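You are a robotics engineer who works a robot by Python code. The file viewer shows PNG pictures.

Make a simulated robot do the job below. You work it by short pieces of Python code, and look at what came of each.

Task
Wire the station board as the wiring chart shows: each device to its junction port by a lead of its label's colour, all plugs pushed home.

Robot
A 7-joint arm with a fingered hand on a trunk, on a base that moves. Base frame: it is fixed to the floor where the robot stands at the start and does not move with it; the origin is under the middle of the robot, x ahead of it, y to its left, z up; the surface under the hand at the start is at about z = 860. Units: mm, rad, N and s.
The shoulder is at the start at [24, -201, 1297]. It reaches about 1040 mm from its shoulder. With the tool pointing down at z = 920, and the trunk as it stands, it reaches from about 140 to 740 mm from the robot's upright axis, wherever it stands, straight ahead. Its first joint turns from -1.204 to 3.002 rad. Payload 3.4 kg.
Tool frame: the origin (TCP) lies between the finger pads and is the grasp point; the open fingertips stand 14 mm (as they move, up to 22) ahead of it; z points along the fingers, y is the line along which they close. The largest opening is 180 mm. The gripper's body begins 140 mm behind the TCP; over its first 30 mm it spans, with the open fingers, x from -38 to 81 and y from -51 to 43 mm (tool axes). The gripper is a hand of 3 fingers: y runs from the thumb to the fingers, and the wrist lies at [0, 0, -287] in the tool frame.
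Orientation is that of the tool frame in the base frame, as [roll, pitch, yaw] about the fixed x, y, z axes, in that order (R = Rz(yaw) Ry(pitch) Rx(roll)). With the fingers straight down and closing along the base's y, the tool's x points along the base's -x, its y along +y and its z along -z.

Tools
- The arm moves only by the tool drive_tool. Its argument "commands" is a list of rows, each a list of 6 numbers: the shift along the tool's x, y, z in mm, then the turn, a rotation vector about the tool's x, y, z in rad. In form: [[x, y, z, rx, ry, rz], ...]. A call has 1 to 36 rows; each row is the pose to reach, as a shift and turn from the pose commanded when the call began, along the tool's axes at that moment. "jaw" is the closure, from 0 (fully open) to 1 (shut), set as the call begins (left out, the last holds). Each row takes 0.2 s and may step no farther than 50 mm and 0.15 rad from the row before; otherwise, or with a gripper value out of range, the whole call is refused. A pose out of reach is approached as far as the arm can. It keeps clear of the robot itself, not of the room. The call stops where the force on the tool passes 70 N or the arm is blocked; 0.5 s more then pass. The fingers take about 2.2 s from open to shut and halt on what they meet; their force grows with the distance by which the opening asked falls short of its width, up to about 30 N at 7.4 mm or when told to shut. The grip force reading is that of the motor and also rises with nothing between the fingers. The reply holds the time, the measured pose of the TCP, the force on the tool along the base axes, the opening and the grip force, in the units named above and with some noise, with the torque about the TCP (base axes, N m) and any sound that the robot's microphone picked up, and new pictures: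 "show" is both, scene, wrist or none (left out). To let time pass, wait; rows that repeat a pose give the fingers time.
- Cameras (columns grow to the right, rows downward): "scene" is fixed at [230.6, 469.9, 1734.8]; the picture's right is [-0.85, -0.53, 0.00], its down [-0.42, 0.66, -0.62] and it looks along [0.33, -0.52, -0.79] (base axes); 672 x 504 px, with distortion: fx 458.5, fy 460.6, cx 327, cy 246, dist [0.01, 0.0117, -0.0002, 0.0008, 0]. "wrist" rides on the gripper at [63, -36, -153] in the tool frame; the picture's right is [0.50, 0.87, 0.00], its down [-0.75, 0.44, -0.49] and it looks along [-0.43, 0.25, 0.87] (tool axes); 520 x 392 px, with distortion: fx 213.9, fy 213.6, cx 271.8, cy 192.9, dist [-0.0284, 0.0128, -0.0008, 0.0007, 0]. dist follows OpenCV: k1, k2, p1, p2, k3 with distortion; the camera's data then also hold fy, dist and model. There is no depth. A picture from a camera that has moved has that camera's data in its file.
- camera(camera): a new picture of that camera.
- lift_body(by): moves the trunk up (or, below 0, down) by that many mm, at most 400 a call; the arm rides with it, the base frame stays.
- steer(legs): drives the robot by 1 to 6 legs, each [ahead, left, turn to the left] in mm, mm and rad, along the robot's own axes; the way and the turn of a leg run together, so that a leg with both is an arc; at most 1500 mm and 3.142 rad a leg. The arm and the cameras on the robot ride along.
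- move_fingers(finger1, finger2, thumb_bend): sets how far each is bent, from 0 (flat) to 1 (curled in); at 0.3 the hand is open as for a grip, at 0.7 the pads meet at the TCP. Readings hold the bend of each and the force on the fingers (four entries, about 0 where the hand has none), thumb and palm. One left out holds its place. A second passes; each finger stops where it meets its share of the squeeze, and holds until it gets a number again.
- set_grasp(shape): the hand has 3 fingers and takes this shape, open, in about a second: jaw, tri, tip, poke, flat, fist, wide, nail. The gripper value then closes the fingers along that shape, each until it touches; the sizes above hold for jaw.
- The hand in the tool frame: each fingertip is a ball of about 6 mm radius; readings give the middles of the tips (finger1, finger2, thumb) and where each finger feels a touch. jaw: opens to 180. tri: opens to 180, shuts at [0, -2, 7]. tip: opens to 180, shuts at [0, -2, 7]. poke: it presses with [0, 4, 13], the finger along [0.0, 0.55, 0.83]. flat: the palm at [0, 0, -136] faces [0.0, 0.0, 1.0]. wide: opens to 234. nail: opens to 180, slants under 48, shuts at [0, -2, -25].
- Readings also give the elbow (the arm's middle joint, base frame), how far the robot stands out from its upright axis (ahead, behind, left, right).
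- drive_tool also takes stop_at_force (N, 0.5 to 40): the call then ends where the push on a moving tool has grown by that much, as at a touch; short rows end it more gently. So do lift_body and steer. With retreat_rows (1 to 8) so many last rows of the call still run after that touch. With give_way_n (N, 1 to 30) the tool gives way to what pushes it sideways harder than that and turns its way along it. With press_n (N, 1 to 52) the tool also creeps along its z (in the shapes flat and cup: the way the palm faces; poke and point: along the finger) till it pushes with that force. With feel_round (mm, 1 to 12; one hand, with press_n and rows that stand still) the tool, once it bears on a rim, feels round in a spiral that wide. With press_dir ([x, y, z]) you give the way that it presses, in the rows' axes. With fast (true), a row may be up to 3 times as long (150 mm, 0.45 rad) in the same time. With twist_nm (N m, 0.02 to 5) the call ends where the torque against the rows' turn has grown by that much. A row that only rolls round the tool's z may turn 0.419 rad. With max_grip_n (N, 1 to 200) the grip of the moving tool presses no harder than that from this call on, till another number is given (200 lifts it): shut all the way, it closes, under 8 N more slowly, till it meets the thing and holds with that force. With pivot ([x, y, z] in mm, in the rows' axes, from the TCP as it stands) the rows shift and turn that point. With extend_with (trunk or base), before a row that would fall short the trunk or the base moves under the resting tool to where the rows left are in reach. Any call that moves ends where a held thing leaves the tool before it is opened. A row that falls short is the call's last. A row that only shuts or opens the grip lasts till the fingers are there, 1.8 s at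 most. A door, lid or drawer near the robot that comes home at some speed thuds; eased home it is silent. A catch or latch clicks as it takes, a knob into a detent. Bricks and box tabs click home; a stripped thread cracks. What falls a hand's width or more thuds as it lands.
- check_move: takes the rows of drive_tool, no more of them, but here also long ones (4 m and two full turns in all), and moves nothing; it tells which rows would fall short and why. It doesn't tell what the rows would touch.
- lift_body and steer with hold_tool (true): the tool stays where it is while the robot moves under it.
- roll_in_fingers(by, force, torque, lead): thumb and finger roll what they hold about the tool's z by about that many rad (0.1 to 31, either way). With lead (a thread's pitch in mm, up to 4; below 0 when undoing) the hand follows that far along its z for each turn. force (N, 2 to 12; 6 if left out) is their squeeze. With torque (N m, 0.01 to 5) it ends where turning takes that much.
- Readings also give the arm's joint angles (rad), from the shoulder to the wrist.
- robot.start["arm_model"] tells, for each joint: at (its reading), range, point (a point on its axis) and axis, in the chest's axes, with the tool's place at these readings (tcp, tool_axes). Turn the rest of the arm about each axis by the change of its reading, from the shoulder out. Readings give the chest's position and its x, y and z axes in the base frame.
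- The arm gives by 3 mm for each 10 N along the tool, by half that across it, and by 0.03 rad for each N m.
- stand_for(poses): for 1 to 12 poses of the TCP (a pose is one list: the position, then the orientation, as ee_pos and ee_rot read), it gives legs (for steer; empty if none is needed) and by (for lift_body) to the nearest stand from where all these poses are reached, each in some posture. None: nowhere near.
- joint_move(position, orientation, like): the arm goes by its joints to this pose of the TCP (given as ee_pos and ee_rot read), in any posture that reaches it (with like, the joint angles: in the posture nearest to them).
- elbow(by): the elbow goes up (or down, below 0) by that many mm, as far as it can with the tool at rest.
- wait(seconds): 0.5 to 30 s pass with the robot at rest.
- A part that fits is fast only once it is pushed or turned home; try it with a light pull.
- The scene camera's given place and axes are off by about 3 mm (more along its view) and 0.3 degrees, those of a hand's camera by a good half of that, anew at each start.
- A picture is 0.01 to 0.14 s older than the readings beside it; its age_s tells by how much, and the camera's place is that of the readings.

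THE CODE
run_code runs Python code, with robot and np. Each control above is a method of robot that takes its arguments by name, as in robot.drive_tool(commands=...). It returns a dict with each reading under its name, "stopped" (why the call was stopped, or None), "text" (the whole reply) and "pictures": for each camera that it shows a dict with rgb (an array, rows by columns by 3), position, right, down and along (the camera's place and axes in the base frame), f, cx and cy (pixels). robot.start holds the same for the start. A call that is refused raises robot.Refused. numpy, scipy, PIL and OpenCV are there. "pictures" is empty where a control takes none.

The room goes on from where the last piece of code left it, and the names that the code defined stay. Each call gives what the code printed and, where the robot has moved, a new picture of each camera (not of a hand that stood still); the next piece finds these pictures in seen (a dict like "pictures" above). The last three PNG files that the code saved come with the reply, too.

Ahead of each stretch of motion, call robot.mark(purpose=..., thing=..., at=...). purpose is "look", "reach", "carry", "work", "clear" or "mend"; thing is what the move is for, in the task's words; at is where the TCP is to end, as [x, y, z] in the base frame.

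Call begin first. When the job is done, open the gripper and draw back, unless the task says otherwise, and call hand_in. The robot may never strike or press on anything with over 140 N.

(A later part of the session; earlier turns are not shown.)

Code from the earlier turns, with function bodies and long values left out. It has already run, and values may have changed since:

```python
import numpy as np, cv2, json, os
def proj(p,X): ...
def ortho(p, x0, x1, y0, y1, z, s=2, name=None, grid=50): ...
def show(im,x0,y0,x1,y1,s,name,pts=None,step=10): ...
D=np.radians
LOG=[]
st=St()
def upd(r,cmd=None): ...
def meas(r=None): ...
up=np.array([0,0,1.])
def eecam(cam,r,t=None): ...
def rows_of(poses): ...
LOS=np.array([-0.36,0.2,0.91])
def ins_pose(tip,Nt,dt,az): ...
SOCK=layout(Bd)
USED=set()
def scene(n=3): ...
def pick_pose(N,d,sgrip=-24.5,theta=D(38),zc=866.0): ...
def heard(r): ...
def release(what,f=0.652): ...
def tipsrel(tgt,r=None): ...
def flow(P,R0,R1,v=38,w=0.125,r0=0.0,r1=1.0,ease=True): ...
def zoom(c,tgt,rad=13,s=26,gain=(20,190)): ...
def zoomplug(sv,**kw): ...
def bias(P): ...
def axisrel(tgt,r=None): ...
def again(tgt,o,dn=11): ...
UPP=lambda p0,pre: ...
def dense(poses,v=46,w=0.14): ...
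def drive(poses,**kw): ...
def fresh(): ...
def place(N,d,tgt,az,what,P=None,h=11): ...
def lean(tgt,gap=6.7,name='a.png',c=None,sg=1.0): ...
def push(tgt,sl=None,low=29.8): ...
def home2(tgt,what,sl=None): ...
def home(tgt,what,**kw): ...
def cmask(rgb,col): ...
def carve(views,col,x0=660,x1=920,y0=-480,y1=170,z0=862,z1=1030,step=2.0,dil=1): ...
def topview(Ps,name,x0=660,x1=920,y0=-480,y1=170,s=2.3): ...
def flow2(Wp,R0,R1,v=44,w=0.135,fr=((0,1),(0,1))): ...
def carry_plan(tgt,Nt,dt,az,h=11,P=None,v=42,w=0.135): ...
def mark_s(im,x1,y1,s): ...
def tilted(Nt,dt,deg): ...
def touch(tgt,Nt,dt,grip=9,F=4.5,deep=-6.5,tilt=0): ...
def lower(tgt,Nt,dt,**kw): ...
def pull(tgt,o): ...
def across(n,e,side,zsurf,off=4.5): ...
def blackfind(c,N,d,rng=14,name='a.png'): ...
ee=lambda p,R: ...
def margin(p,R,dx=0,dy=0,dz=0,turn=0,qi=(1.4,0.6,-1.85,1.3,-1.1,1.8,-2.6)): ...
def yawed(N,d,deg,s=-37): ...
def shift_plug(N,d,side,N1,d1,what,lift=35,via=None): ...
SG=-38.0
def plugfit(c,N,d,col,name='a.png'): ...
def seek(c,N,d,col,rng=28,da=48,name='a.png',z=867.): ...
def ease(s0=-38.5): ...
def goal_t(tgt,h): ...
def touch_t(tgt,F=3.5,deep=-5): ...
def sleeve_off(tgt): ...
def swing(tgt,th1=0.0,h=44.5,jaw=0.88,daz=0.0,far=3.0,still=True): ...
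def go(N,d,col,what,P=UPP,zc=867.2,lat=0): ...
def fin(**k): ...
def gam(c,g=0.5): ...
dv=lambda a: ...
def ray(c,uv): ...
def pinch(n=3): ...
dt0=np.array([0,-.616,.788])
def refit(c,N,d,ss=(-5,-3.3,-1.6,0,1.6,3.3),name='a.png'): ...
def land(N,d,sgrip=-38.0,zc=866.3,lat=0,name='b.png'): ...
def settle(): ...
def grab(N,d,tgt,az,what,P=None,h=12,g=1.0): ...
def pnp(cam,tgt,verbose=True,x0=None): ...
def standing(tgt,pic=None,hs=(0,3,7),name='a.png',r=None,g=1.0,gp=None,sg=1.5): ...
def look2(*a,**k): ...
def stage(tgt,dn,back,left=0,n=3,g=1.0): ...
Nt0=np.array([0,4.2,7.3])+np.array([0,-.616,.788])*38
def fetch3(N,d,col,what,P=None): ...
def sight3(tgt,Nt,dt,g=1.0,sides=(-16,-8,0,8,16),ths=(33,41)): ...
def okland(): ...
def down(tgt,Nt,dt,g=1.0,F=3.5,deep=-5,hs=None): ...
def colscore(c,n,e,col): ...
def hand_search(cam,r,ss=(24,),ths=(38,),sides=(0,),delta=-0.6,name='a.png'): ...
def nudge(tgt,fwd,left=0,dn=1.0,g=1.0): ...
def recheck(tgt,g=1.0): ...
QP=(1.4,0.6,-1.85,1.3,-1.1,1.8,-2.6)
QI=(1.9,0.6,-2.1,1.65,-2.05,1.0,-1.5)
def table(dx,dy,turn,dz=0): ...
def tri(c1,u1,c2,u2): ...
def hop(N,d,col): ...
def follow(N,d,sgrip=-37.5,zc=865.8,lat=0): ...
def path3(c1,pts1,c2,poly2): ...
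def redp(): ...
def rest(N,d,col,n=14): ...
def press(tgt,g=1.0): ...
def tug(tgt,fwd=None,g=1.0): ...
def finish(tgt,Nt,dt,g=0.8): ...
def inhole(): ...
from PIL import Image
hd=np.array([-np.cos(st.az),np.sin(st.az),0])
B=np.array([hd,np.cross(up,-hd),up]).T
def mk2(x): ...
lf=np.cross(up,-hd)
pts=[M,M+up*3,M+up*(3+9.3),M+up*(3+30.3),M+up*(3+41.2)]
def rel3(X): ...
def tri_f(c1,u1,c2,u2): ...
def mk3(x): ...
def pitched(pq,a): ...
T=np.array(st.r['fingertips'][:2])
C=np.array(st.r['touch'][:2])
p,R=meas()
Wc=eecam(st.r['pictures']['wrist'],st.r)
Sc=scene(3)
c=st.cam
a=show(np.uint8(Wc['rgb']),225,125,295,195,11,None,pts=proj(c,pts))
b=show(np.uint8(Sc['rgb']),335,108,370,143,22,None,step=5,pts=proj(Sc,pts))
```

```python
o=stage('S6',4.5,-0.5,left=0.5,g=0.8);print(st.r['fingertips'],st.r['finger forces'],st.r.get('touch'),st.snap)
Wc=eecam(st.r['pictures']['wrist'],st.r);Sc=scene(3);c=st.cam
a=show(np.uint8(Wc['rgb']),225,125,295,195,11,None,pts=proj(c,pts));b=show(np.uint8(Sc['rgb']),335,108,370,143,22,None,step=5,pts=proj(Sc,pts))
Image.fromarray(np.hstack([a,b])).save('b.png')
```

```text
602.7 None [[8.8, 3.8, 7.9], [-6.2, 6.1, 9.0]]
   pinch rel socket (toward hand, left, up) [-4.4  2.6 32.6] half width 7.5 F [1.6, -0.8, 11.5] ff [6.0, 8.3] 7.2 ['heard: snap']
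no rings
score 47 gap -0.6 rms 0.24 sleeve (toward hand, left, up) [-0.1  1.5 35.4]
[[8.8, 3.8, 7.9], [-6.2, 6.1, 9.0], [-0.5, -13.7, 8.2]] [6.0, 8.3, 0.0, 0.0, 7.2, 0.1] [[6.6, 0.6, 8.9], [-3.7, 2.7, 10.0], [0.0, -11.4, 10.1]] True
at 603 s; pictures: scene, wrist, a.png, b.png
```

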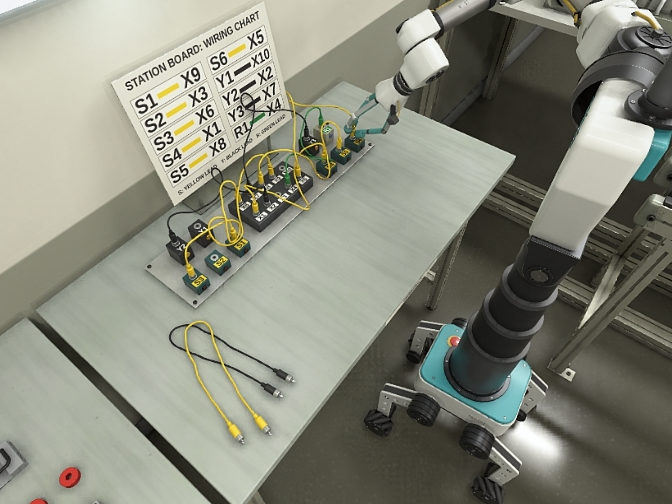

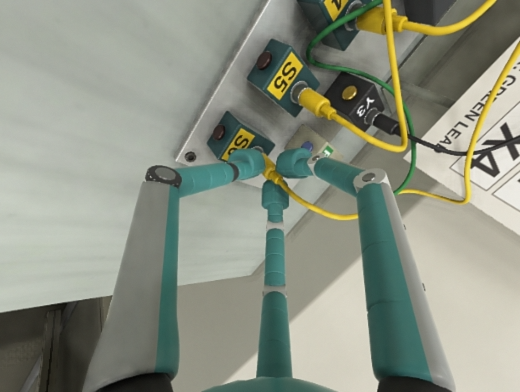

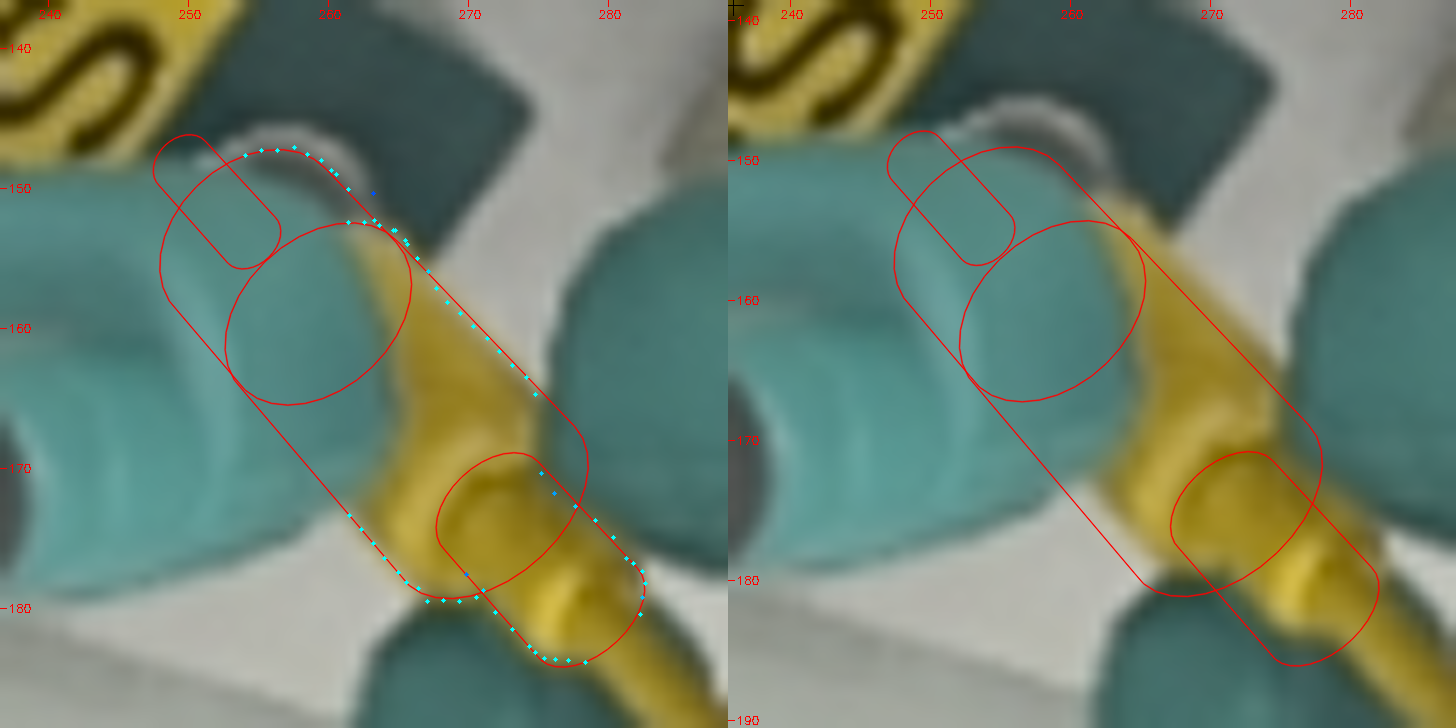

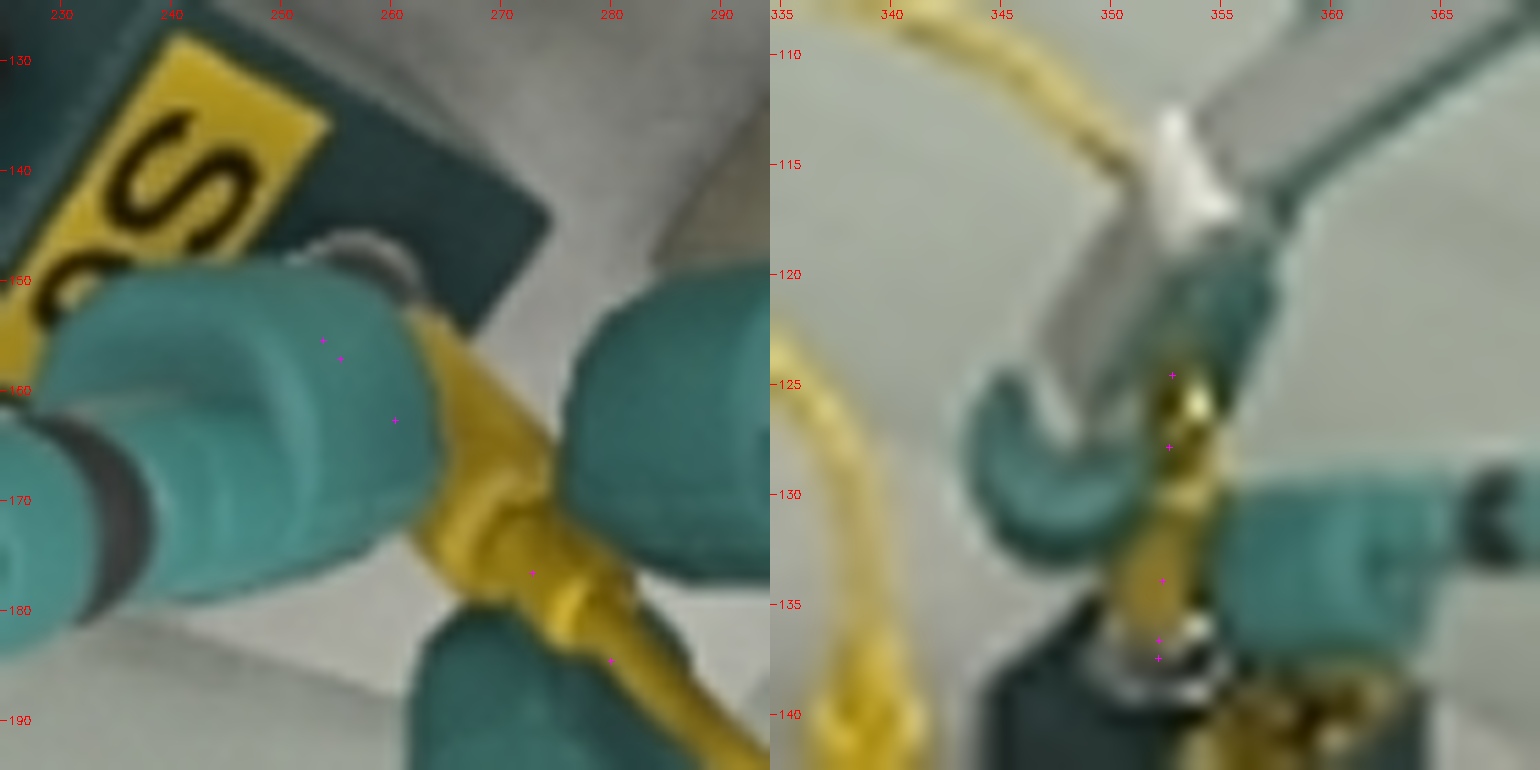

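```python
p0,R0=st.p.copy(),st.R.copy();q=p0+up*9.5-hd*2.5
robot.mark(purpose='work',thing='light pull on the plug in S6',at=[float(v) for v in q])
r=drive([(p0+(q-p0)*a,R0) for a in (.4,.78,1)],show='wrist');tipsrel('S6');print(r['finger forces'])
gp,sl=standing('S6',hs=(0,3),g=0.8,gp=0,sg=4,name='c.png')
```

```text
pinch rel socket (toward hand, left, up) [-6.2  3.  33.8] half width 7.1 F [-1.6, -2.5, 0.5] ff [1.8, 3.5] 3.4 []
[1.8, 3.5, 0.0, 0.0, 3.4, 0.0]
no rings
score 47 gap -1.8 rms 0.31 sleeve (toward hand, left, up) [-1.8  1.6 34.2]
at 604 s; pictures: scene, wrist, c.png
```

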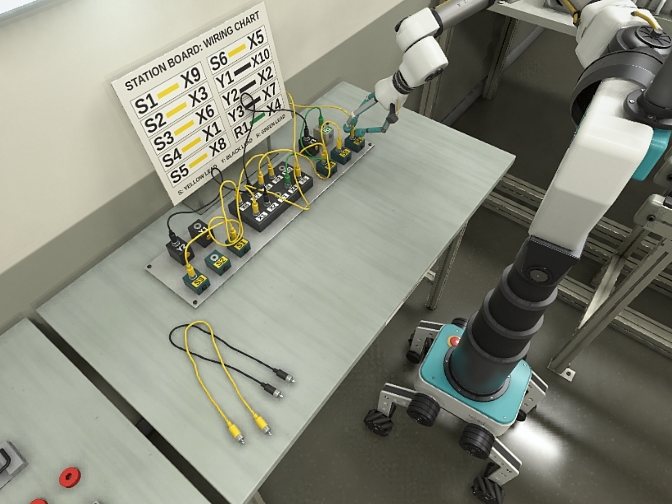

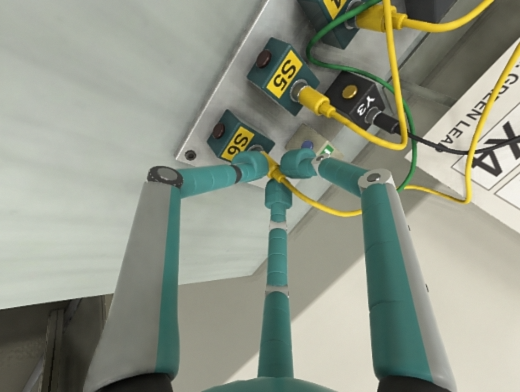

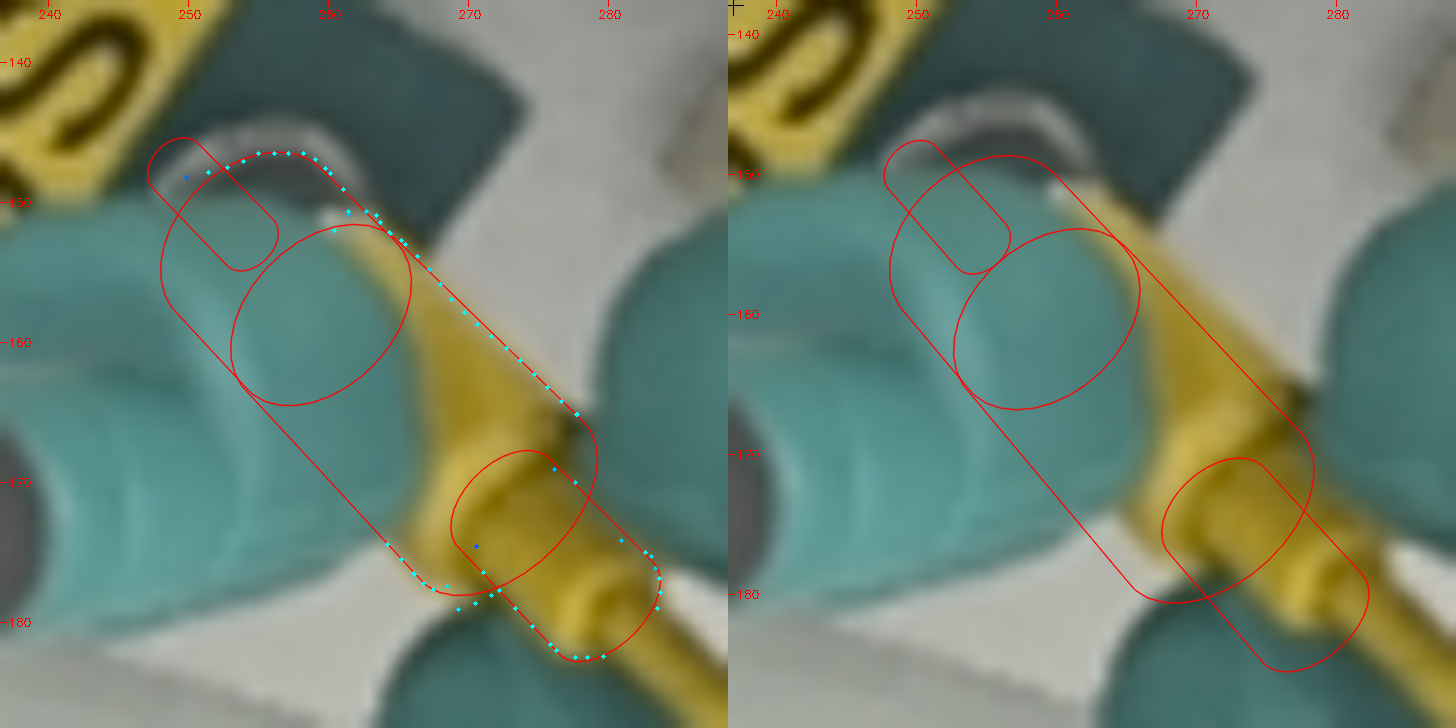

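```python
p0,R0=st.p.copy(),st.R.copy();q=p0+up*4.5+hd*1.0-lf*1.2
r=drive([(p0+(q-p0)*a,R0) for a in (.6,1)],show='wrist');tipsrel('S6');print(r['finger forces'])
gp,sl=standing('S6',hs=(0,3),g=0.8,gp=0,sg=4,name='c.png')
print(QP,QI,Nt0,dt0)
```

```text
pinch rel socket (toward hand, left, up) [-4.   6.6 43.7] half width 3.9 F [0.5, -0.1, 0.7] ff [3.5, 1.3] 4.8 []
[3.5, 1.3, 0.0, 0.0, 4.8, 0.0]
no rings
score 45 gap -1.3 rms 0.26 sleeve (toward hand, left, up) [-0.7  1.  34.7]
(1.4, 0.6, -1.85, 1.3, -1.1, 1.8, -2.6) (1.9, 0.6, -2.1, 1.65, -2.05, 1.0, -1.5) [  0.   -19.21  37.24] [ 0.   -0.62  0.79]
at 606 s; pictures: scene, wrist, c.png
```

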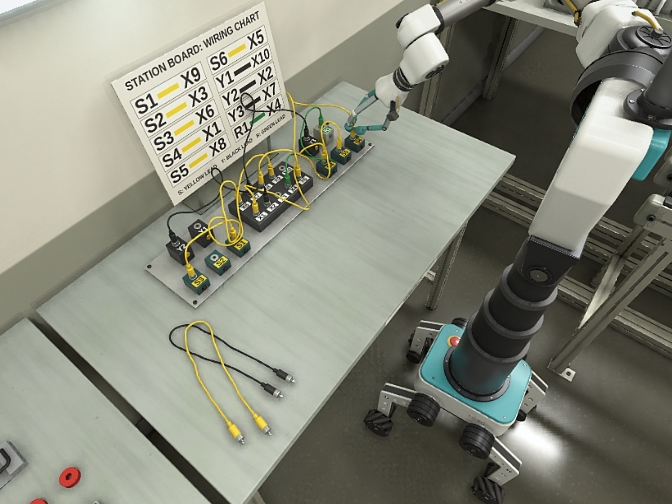

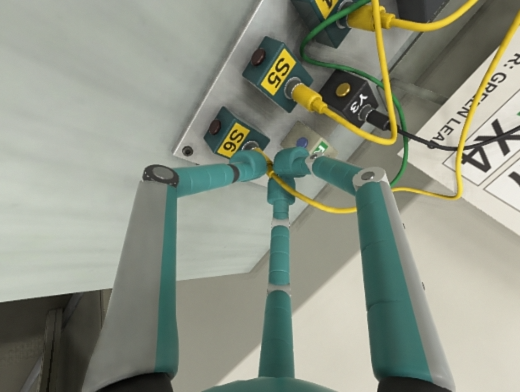

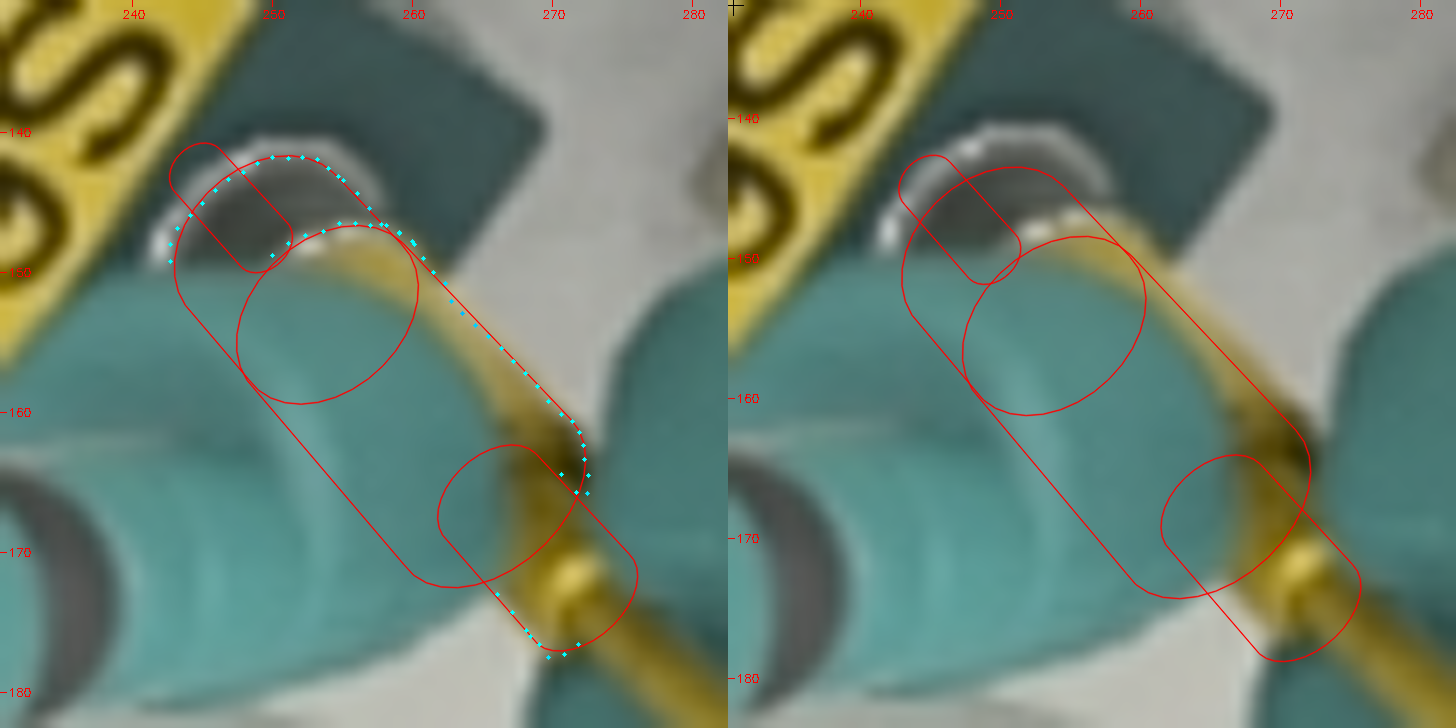

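```python
USED.add('S6')
Sc=scene(3)
L1a=seek(Sc,np.array([491,351,867.]),dv(-16),'y',rng=14,da=20,name=None)
L1b=seek(Sc,np.array([459,314,867.]),dv(-16),'y',rng=14,da=20,name=None)
L2a=seek(Sc,np.array([482,248,867.]),dv(0),'k',rng=14,da=20,name=None)
L2b=seek(Sc,np.array([479,212,867.]),dv(0),'k',rng=14,da=20,name=None)
im=ortho(Sc,380,960,-300,480,864,s=1.7,grid=50);Image.fromarray(np.uint8(im)).save('a.png')
poses={'1a':(pick_pose(*L1a,sgrip=SG,zc=867),QP),'1b':(pick_pose(*L1b,sgrip=SG,zc=867),QP),'2a':(pick_pose(*L2a,sgrip=SG,zc=867),QP),'2b':(pick_pose(*L2b,sgrip=SG,zc=867),QP),
 'S2':(ins_pose(SOCK['S2'],Nt0,dt0,0),QI),'X3':(ins_pose(SOCK['X3'],Nt0,dt0,D(6)),QI),'Y1':(ins_pose(SOCK['Y1'],Nt0,dt0,D(3)),QI),'X10':(ins_pose(SOCK['X10'],Nt0,dt0,D(24)),QI),'X10r':(ins_pose(SOCK['X10'],Nt0,dt0,D(-30)),QI)}
for dx in (0,-60):
  for dy in (300,380,450,520):
    print(dx,dy,{k:margin(*v[0],dx=dx,dy=dy,qi=v[1])[:3] for k,v in poses.items()})
print(st.r['robot x, y, heading'],st.r['stands out'])
```

```text
plug [493.2 351.8 867. ] yaw -16.7 match 37 rms 0.33 n=143 moved [2.2 0.8]
plug [460.6 313.9 867. ] yaw -14.9 match 36 rms 0.29 n=144 moved [ 1.6 -0.1]
plug [483.5 248.6 867. ] yaw 0.4 match 34 rms 0.28 n=145 moved [1.5 0.6]
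plug [480.6 211.7 867. ] yaw 2.2 match 35 rms 0.26 n=145 moved [ 1.6 -0.3]
0 300 {'1a': (-0.07, 2, 3.5), '1b': (0.18, 2, 0.1), '2a': (0.04, 2, 0.4), '2b': (0.16, 2, 0.1), 'S2': (0.51, 3, 0.0), 'X3': (0.35, 3, 0.0), 'Y1': (0.5, 3, 0.0), 'X10': (0.35, 3, 0.0), 'X10r': (-0.36, 7, 0.4)}
0 380 {'1a': (0.27, 2, 0.0), '1b': (0.42, 2, 0.0), '2a': (0.3, 2, 0.0), '2b': (0.33, 6, 0.0), 'S2': (0.45, 3, 0.0), 'X3': (0.35, 3, 0.0), 'Y1': (0.45, 3, 0.0), 'X10': (0.35, 3, 0.0), 'X10r': (-0.63, 7, 0.5)}
0 450 {'1a': (0.39, 6, 0.0), '1b': (0.45, 6, 0.0), '2a': (0.35, 6, 0.0), '2b': (0.35, 6, 0.0), 'S2': (0.4, 3, 0.0), 'X3': (0.35, 3, 0.0), 'Y1': (0.41, 3, 0.0), 'X10': (0.35, 3, 0.0), 'X10r': (-0.84, 7, 0.5)}
0 520 {'1a': (0.4, 6, 0.0), '1b': (0.43, 6, 0.0), '2a': (0.35, 6, 0.0), '2b': (0.35, 6, 0.0), 'S2': (0.35, 3, 0.0), 'X3': (0.35, 3, 0.0), 'Y1': (0.37, 3, 0.0), 'X10': (0.35, 3, 0.0), 'X10r': (-1.04, 7, 0.6)}
-60 300 {'1a': (-1.19, 3, 31.0), '1b': (-0.2, 3, 7.0), '2a': (-1.22, 3, 23.9), '2b': (-0.8, 3, 13.7), 'S2': (0.51, 3, 0.0), 'X3': (0.36, 3, 0.0), 'Y1': (0.54, 3, 0.0), 'X10': (0.38, 3, 0.0), 'X10r': (-0.48, 7, 0.4)}
-60 380 {'1a': (-0.2, 3, 7.0), '1b': (0.28, 2, 0.0), '2a': (0.01, 6, 2.4), '2b': (0.1, 6, 0.2), 'S2': (0.46, 3, 0.0), 'X3': (0.35, 3, 0.0), 'Y1': (0.5, 3, 0.0), 'X10': (0.36, 3, 0.0), 'X10r': (-0.72, 7, 0.5)}
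-60 450 {'1a': (0.29, 2, 0.1), '1b': (0.35, 6, 0.0), '2a': (0.16, 6, 0.1), '2b': (0.19, 6, 0.1), 'S2': (0.41, 3, 0.0), 'X3': (0.35, 3, 0.0), 'Y1': (0.47, 3, 0.0), 'X10': (0.36, 3, 0.0), 'X10r': (-0.92, 7, 0.6)}
-60 520 {'1a': (0.35, 6, 0.0), '1b': (0.35, 6, 0.0), '2a': (0.21, 6, 0.1), '2b': (0.21, 6, 0.1), 'S2': (0.35, 3, 0.0), 'X3': (0.35, 3, 0.0), 'Y1': (0.45, 3, 0.0), 'X10': (0.4, 3, 0.0), 'X10r': (-1.14, 7, 0.7)}
[148.6, -253.2, -0.003] [593.0, 283.0, 265.0, 597.0]
at 606 s; pictures: a.png
```

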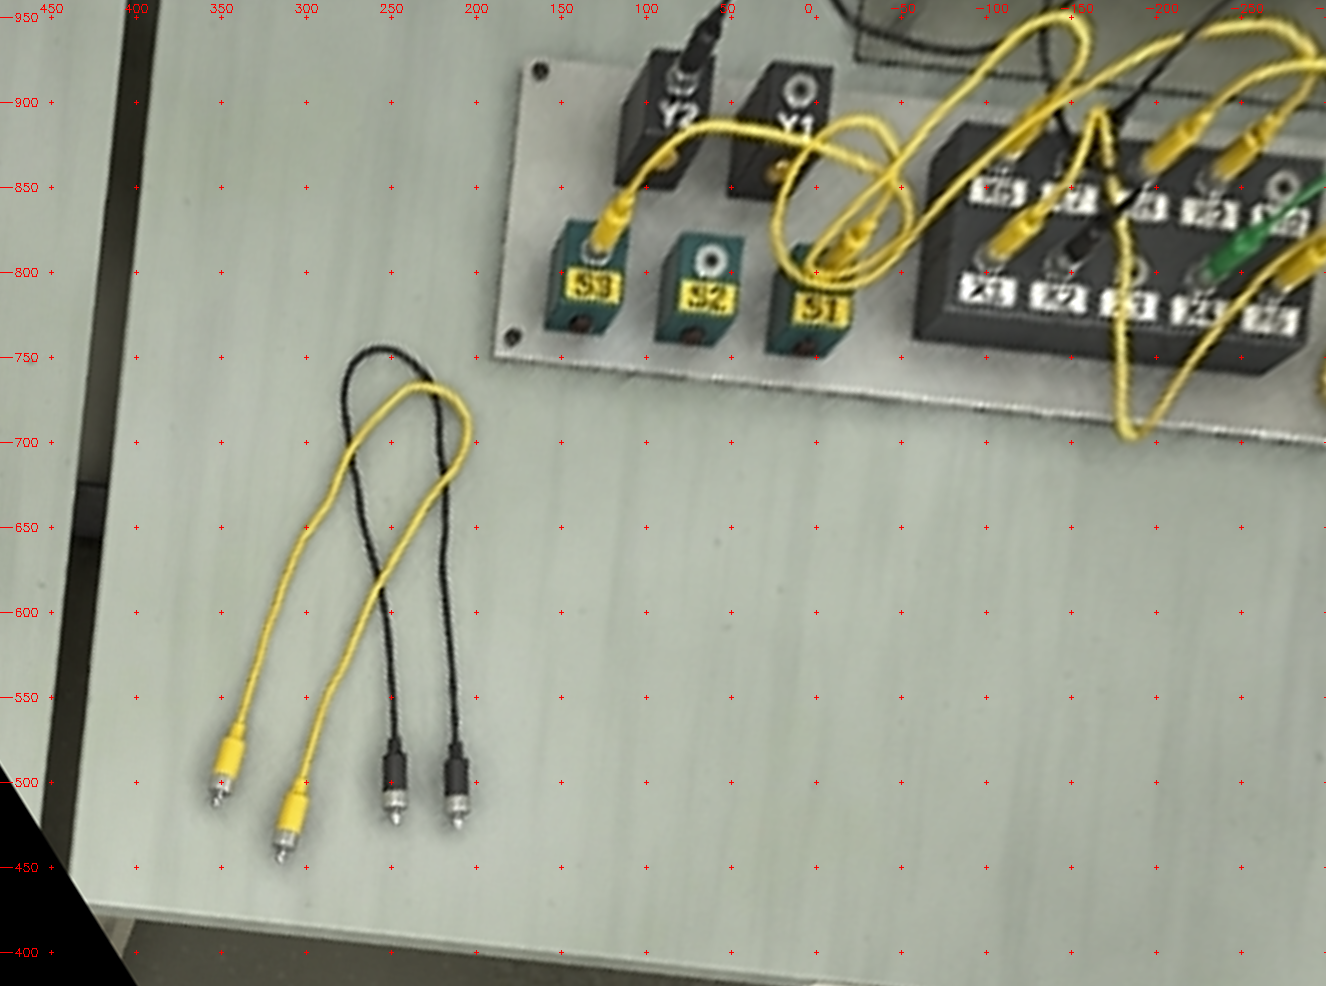

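```python
im=ortho(Sc,-200,700,-600,700,30,s=1.0,grid=100);Image.fromarray(np.uint8(im)).save('a.png')
show(np.uint8(Sc['rgb']),180,380,400,504,6,'b.png',pts=proj(Sc,[[475,385,z] for z in (830,700,500,300,100,0)]))
print([ (L['time'],L['robot x, y, heading']) for i,L in enumerate(LOG) if i and np.linalg.norm(np.array(L['robot x, y, heading'][:2])-LOG[i-1]['robot x, y, heading'][:2])>15])
```

```text
[(462.7, [150.1, -255.6, -0.008])]
at 606 s; pictures: a.png, b.png
```

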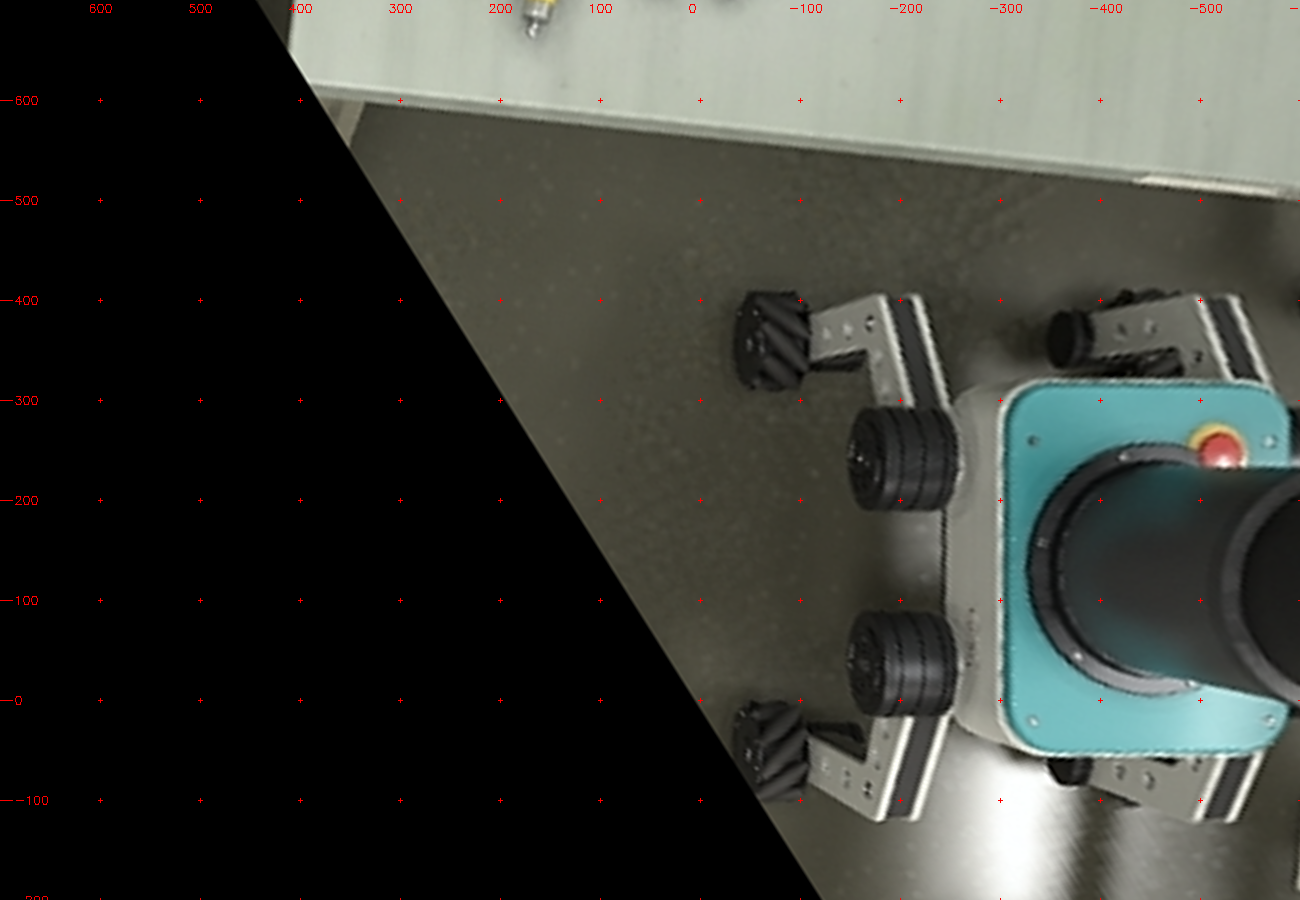

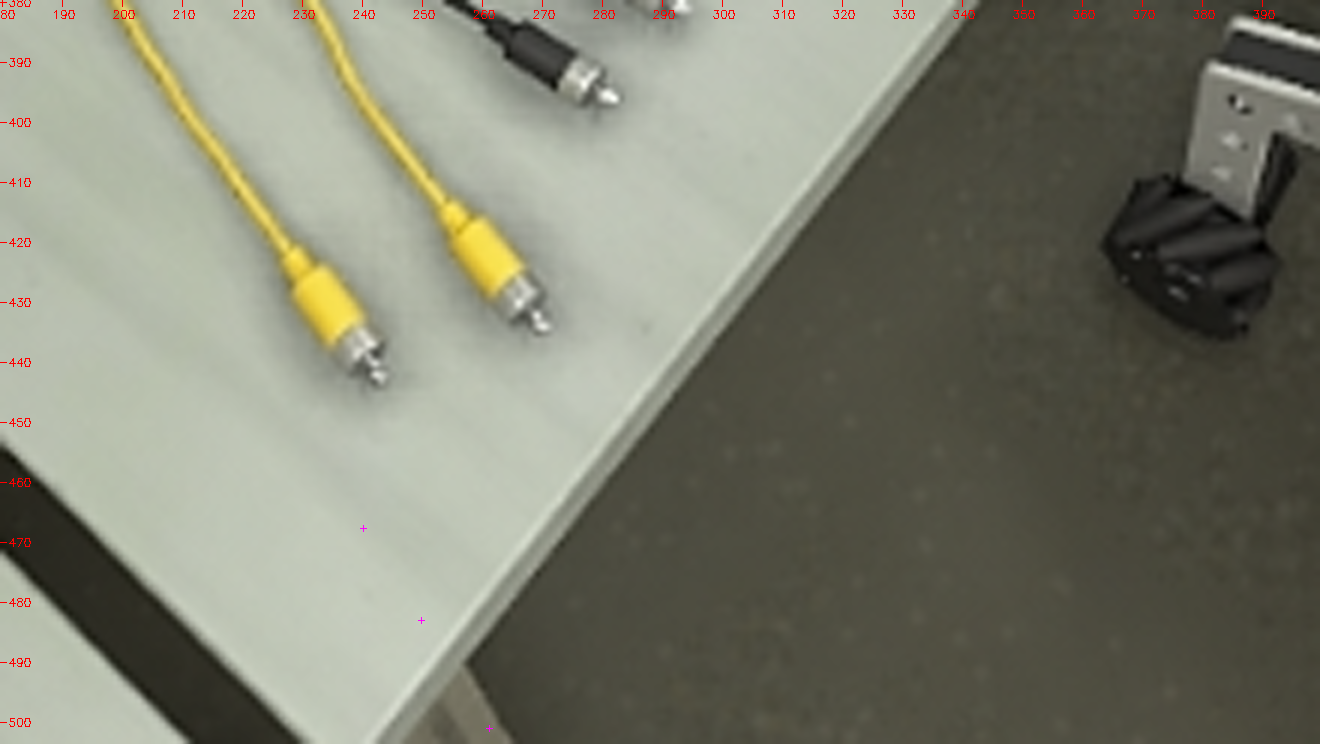

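```python
st.col='y';N,d=L1b
DY=410.
pp,Rp=pick_pose(N,d,sgrip=SG,zc=867.2);pre=pp-Rp@LOS*26+up*4
p,R=meas();st.p,st.R=p,R
mid=pre+np.array([25,-DY,70])
ps=flow([p,p-R[:,2]*110+up*20,mid+[60,-120,120],mid],R,Rp,v=44,w=0.14,r0=0.16,r1=1.0)
print(len(ps),mid.round(0),margin(mid,Rp,qi=QP))
t=robot.check_move(commands=rows_of(ps))['text'];print(t)
print(np.array([q for q,_ in ps]).round(0).tolist())
```

```text
16 [ 541. -101.  970.] (0.35, 6, 0.0, array([ 1.43,  0.06, -1.84,  0.97, -0.72,  1.66, -2.06]), array([ 558., -448., 1213.]))
every row is in reach
fingertips at the last pose, as now bent (base frame): [[540.0, -92.0, 961.0], [543.0, -100.0, 957.0], [530.0, -98.0, 972.0]]
[[716.0, -456.0, 959.0], [695.0, -442.0, 991.0], [677.0, -419.0, 1013.0], [662.0, -392.0, 1027.0], [648.0, -363.0, 1037.0], [634.0, -332.0, 1043.0], [622.0, -301.0, 1045.0], [610.0, -270.0, 1044.0], [598.0, -239.0, 1039.0], [586.0, -208.0, 1032.0], [575.0, -178.0, 1021.0], [563.0, -150.0, 1007.0], [552.0, -123.0, 989.0], [545.0, -109.0, 977.0], [542.0, -103.0, 972.0], [541.0, -101.0, 970.0]]
at 606 s; pictures: scene, wrist
```

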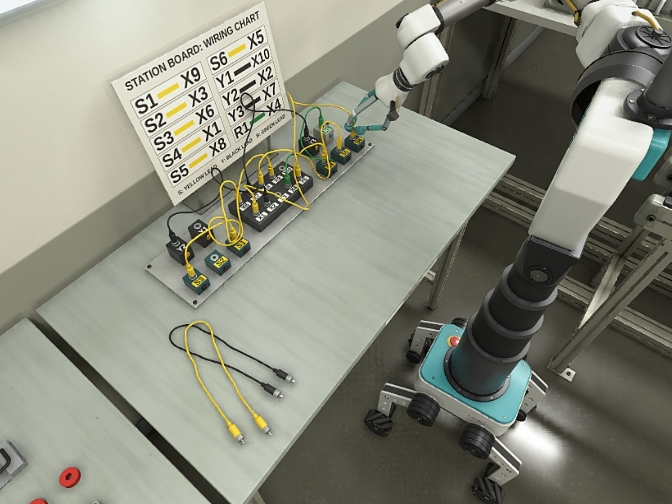

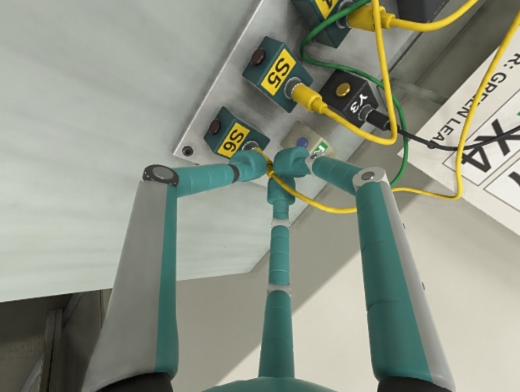

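```python
release('plug in S6',0.658)
p,R=meas();st.p,st.R=p,R
ps=flow([p,p-R[:,2]*110+up*20,mid+[60,-120,120],mid],R,Rp,v=44,w=0.14,r0=0.16,r1=1.0)
robot.mark(purpose='reach',thing='first plug of the yellow lead for S2',at=[float(v) for v in pp])
r=drive(ps,max_grip_n=9);print(r['time'],r['stopped'],r['ee_pos'],r['force'],r['joint angles'],r['stands out'],r['elbow'])
if not r['stopped']:
    r=upd(robot.steer(legs=[[0,DY,0]]));print(r['time'],r['stopped'],r['ee_pos'],r['robot x, y, heading'],r['force'])
```

```text
open [[16.0, 7.9, 7.4], [-15.7, 8.6, 8.3], [0.2, -22.2, 7.1]] [0.0, 0.1, 0.0, 0.0, 0.0, 0.1]
611.4 None [538.9, -102.0, 968.8] [0.6, 0.9, 0.6] [1.415, 0.072, -1.801, 0.993, -0.763, 1.66, -2.033] [694.0, 282.0, 265.0, 280.0] [556.7, -454.4, 1208.7]
614.5 None [542.7, 298.8, 968.3] [156.4, 149.7, -0.015] [0.1, -1.0, -0.4]
at 615 s; pictures: scene, wrist
```

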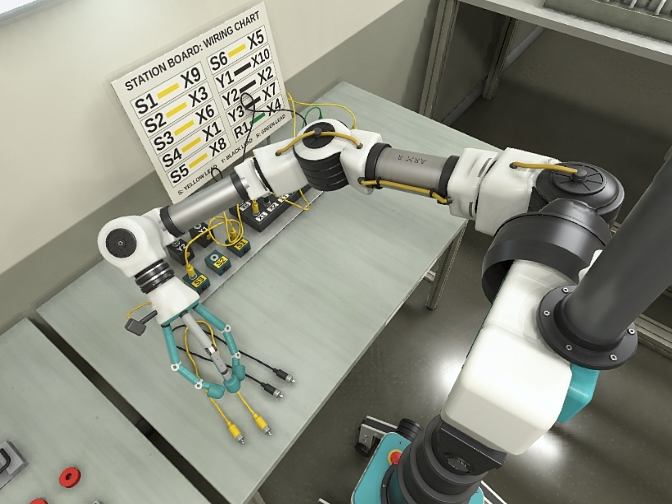

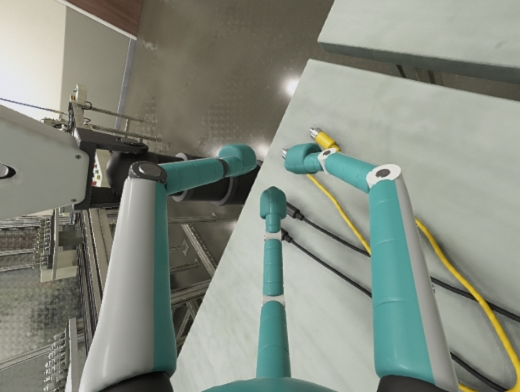

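```python
N,d=hop(*L1b,'y')
N,d=land(N,d,zc=865.6);print(okland())
```

```text
plug [454.8 309.6 867. ] yaw -13.0 match 35 rms 0.34 n=91 moved [-5.7 -4.3]
plug [458.3 310.5 867. ] yaw -15.8 score 85 rms 0.33 n=108 moved [3.5 0.9] others [('83', -0.3), ('81', 0.1), ('54', 2.3), ('53', 3.2), ('32', 5.6)]
landed 617.4 [496.9, 302.4, 876.0] [-0.3, 1.2, 7.6] [3.8, 3.4] [[12.3, 10.0, 14.4], [-14.7, 12.1, 12.5], None]
plug [460.4 311.  867. ] yaw -18.7 score 63 rms 0.29 n=87 moved [2.1 0.5] others [('61', 0.1), ('56', 0.3), ('35', 2.7), ('28', 5.0)]
tips in plug frame [[-35.2, 17.9, -0.9], [-36.6, -11.5, -0.7], [-18.1, 2.7, 22.2]]
False
at 618 s; pictures: scene, wrist, a.png, b.png
```

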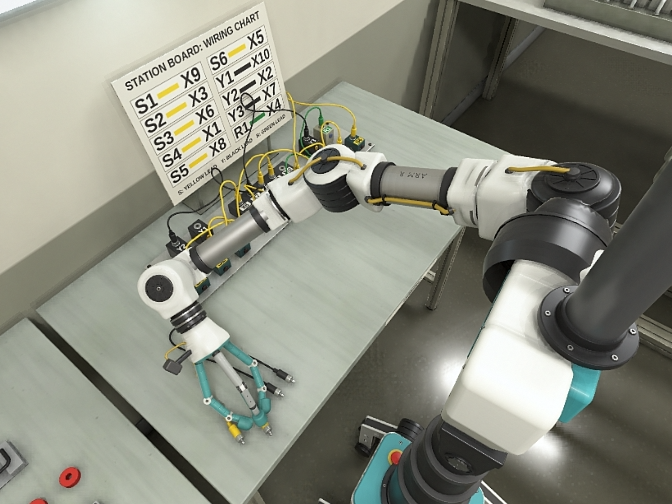

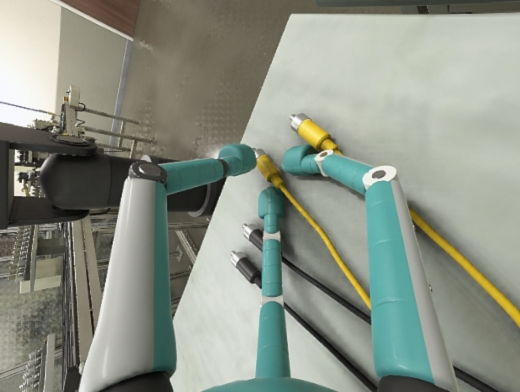

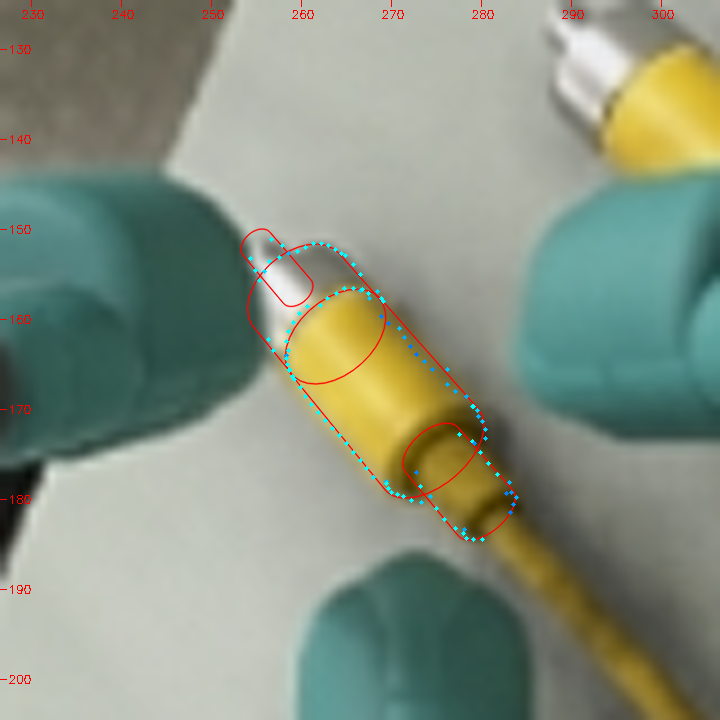

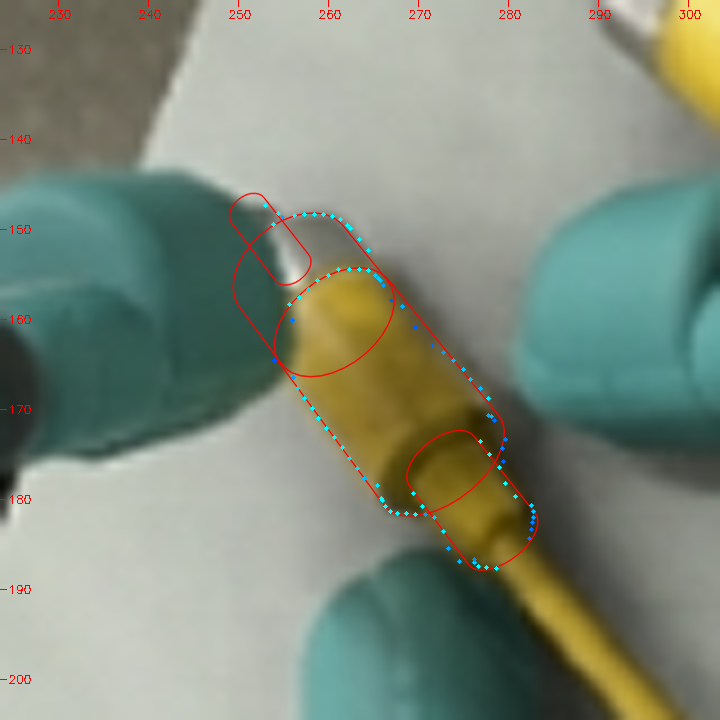

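```python
def recentre(N,d,dz,s=-38.3):
    lat=np.cross(d,up);sh=-lat*st.T[:2,1].mean()+d*(s-st.T[:2,0].mean());p0,R0=st.p.copy(),st.R.copy()
    r=drive([(p0+up*(dz+3)+sh*0.5,R0),(p0+up*(dz+2)+sh,R0),(p0+up*dz+sh,R0)],show='wrist');print('landed',r['time'],r['ee_pos'],r['force'],r['finger forces'][:2])
    c=eecam(r['pictures']['wrist'],r);st.cam=c;n,e=refit(c,N,d,ss=(-3,-1.5,0,1.5,3),name='b.png')
    p,R=meas();T=(np.array(r['fingertips'])@R.T+p-n)@np.array([e,np.cross(e,up),up]).T;print('tips in plug frame',T.round(1).tolist());st.T=T;return n,e
N,d=recentre(N,d,2.8);print(okland())
```

```text
landed 619.0 [499.1, 297.0, 879.5] [-0.1, 0.2, 1.3] [0.1, 1.0]
plug [459.  310.6 867. ] yaw -17.3 score 80 rms 0.32 n=104 moved [-1.4 -0.4] others [('80', -0.0), ('78', 0.1), ('72', 0.5), ('39', -3.0)]
tips in plug frame [[-41.5, 14.8, 0.8], [-42.4, -16.3, -0.7], [-23.1, -1.4, 25.6]]
False
at 619 s; pictures: scene, wrist, b.png
```

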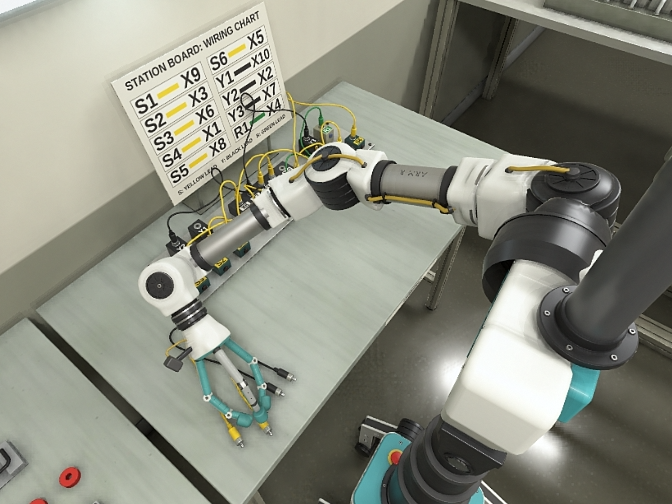

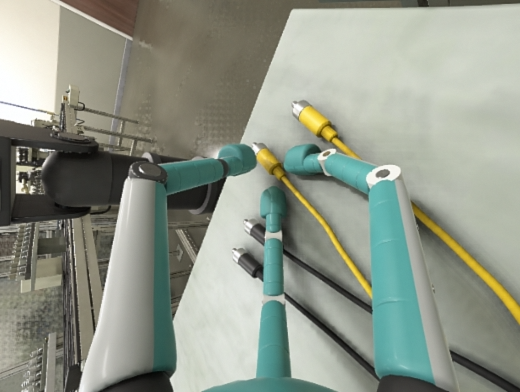

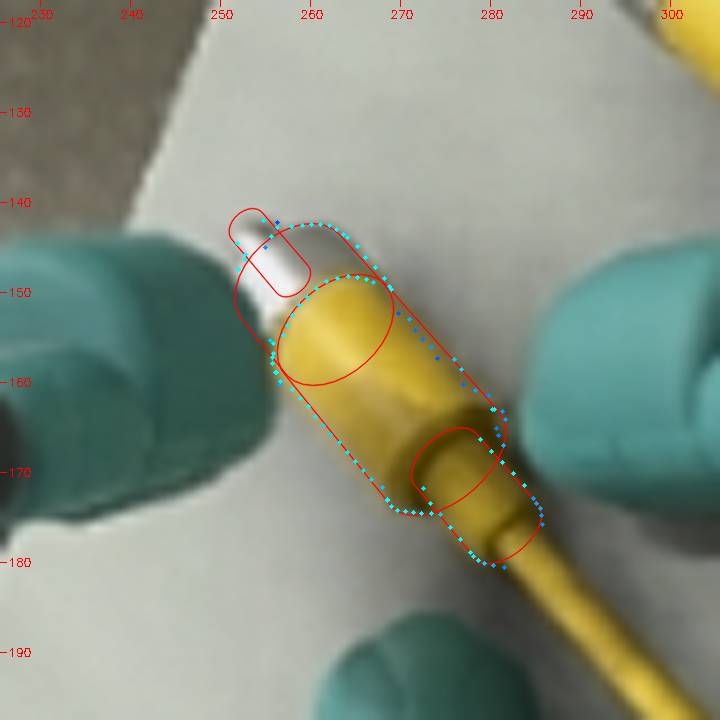

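```python
r=drive([(st.p+d*2.4-up*0.8+np.cross(d,up)*0.5,st.R)],show='wrist');print(r['ee_pos'],r['force'],r['finger forces'][:2])
c=eecam(r['pictures']['wrist'],r);N,d=refit(c,N,d,ss=(-1.5,0,1.5),name='b.png')
p,R=meas();st.T=(np.array(r['fingertips'])@R.T+p-N)@np.array([d,np.cross(d,up),up]).T;print(st.T.round(1).tolist(),okland())
P=dict(via=[np.array([520,285,935.]),np.array([610,200,1000.]),np.array([720,110,1000.])],last=(-22,5,22),fr=((0,.03,.85,1),(0,0,1,1)))
if okland(): Nt,dt=grab(N,d,'S2',D(2),'yellow plug to S2',P=P,g=0.8)
```

```text
[496.2, 298.3, 877.9] [0.4, -1.2, 0.7] [0.0, 1.4]
plug [458.3 311.  867. ] yaw -17.0 score 77 rms 0.32 n=105 moved [-0.7  0.5] others [('75', 0.1), ('74', 0.4)]
[[-39.3, 14.7, -0.8], [-40.2, -15.7, -0.8], [-20.7, -1.4, 24.0]] True
settled [496.1, 298.4, 877.8] [0.5, -0.5, 2.0] [0.1, 1.5]
   625.5 [0.69, 0.69, 0.63] [3.1, 3.0] [[7.7, 3.6, 8.0], [-8.4, 4.6, 7.3]] [[4.0, 5.1, 9.6], [-3.1, 5.2, 8.3], None] z [869.6 869.3] Fz 0.45
   626.6 [0.69, 0.69, 0.63] [4.0, 4.1] [[6.8, 3.8, 8.4], [-8.1, 3.9, 8.6]] [[2.8, 4.9, 8.5], [-4.1, 4.8, 8.2], None] z [869.3 869.1] Fz -0.06
half width 7.5 centre -0.6 tips z [869.3 869.1] landing z 866.2
doubtful pinch
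at 627 s; pictures: scene, wrist, b.png
```

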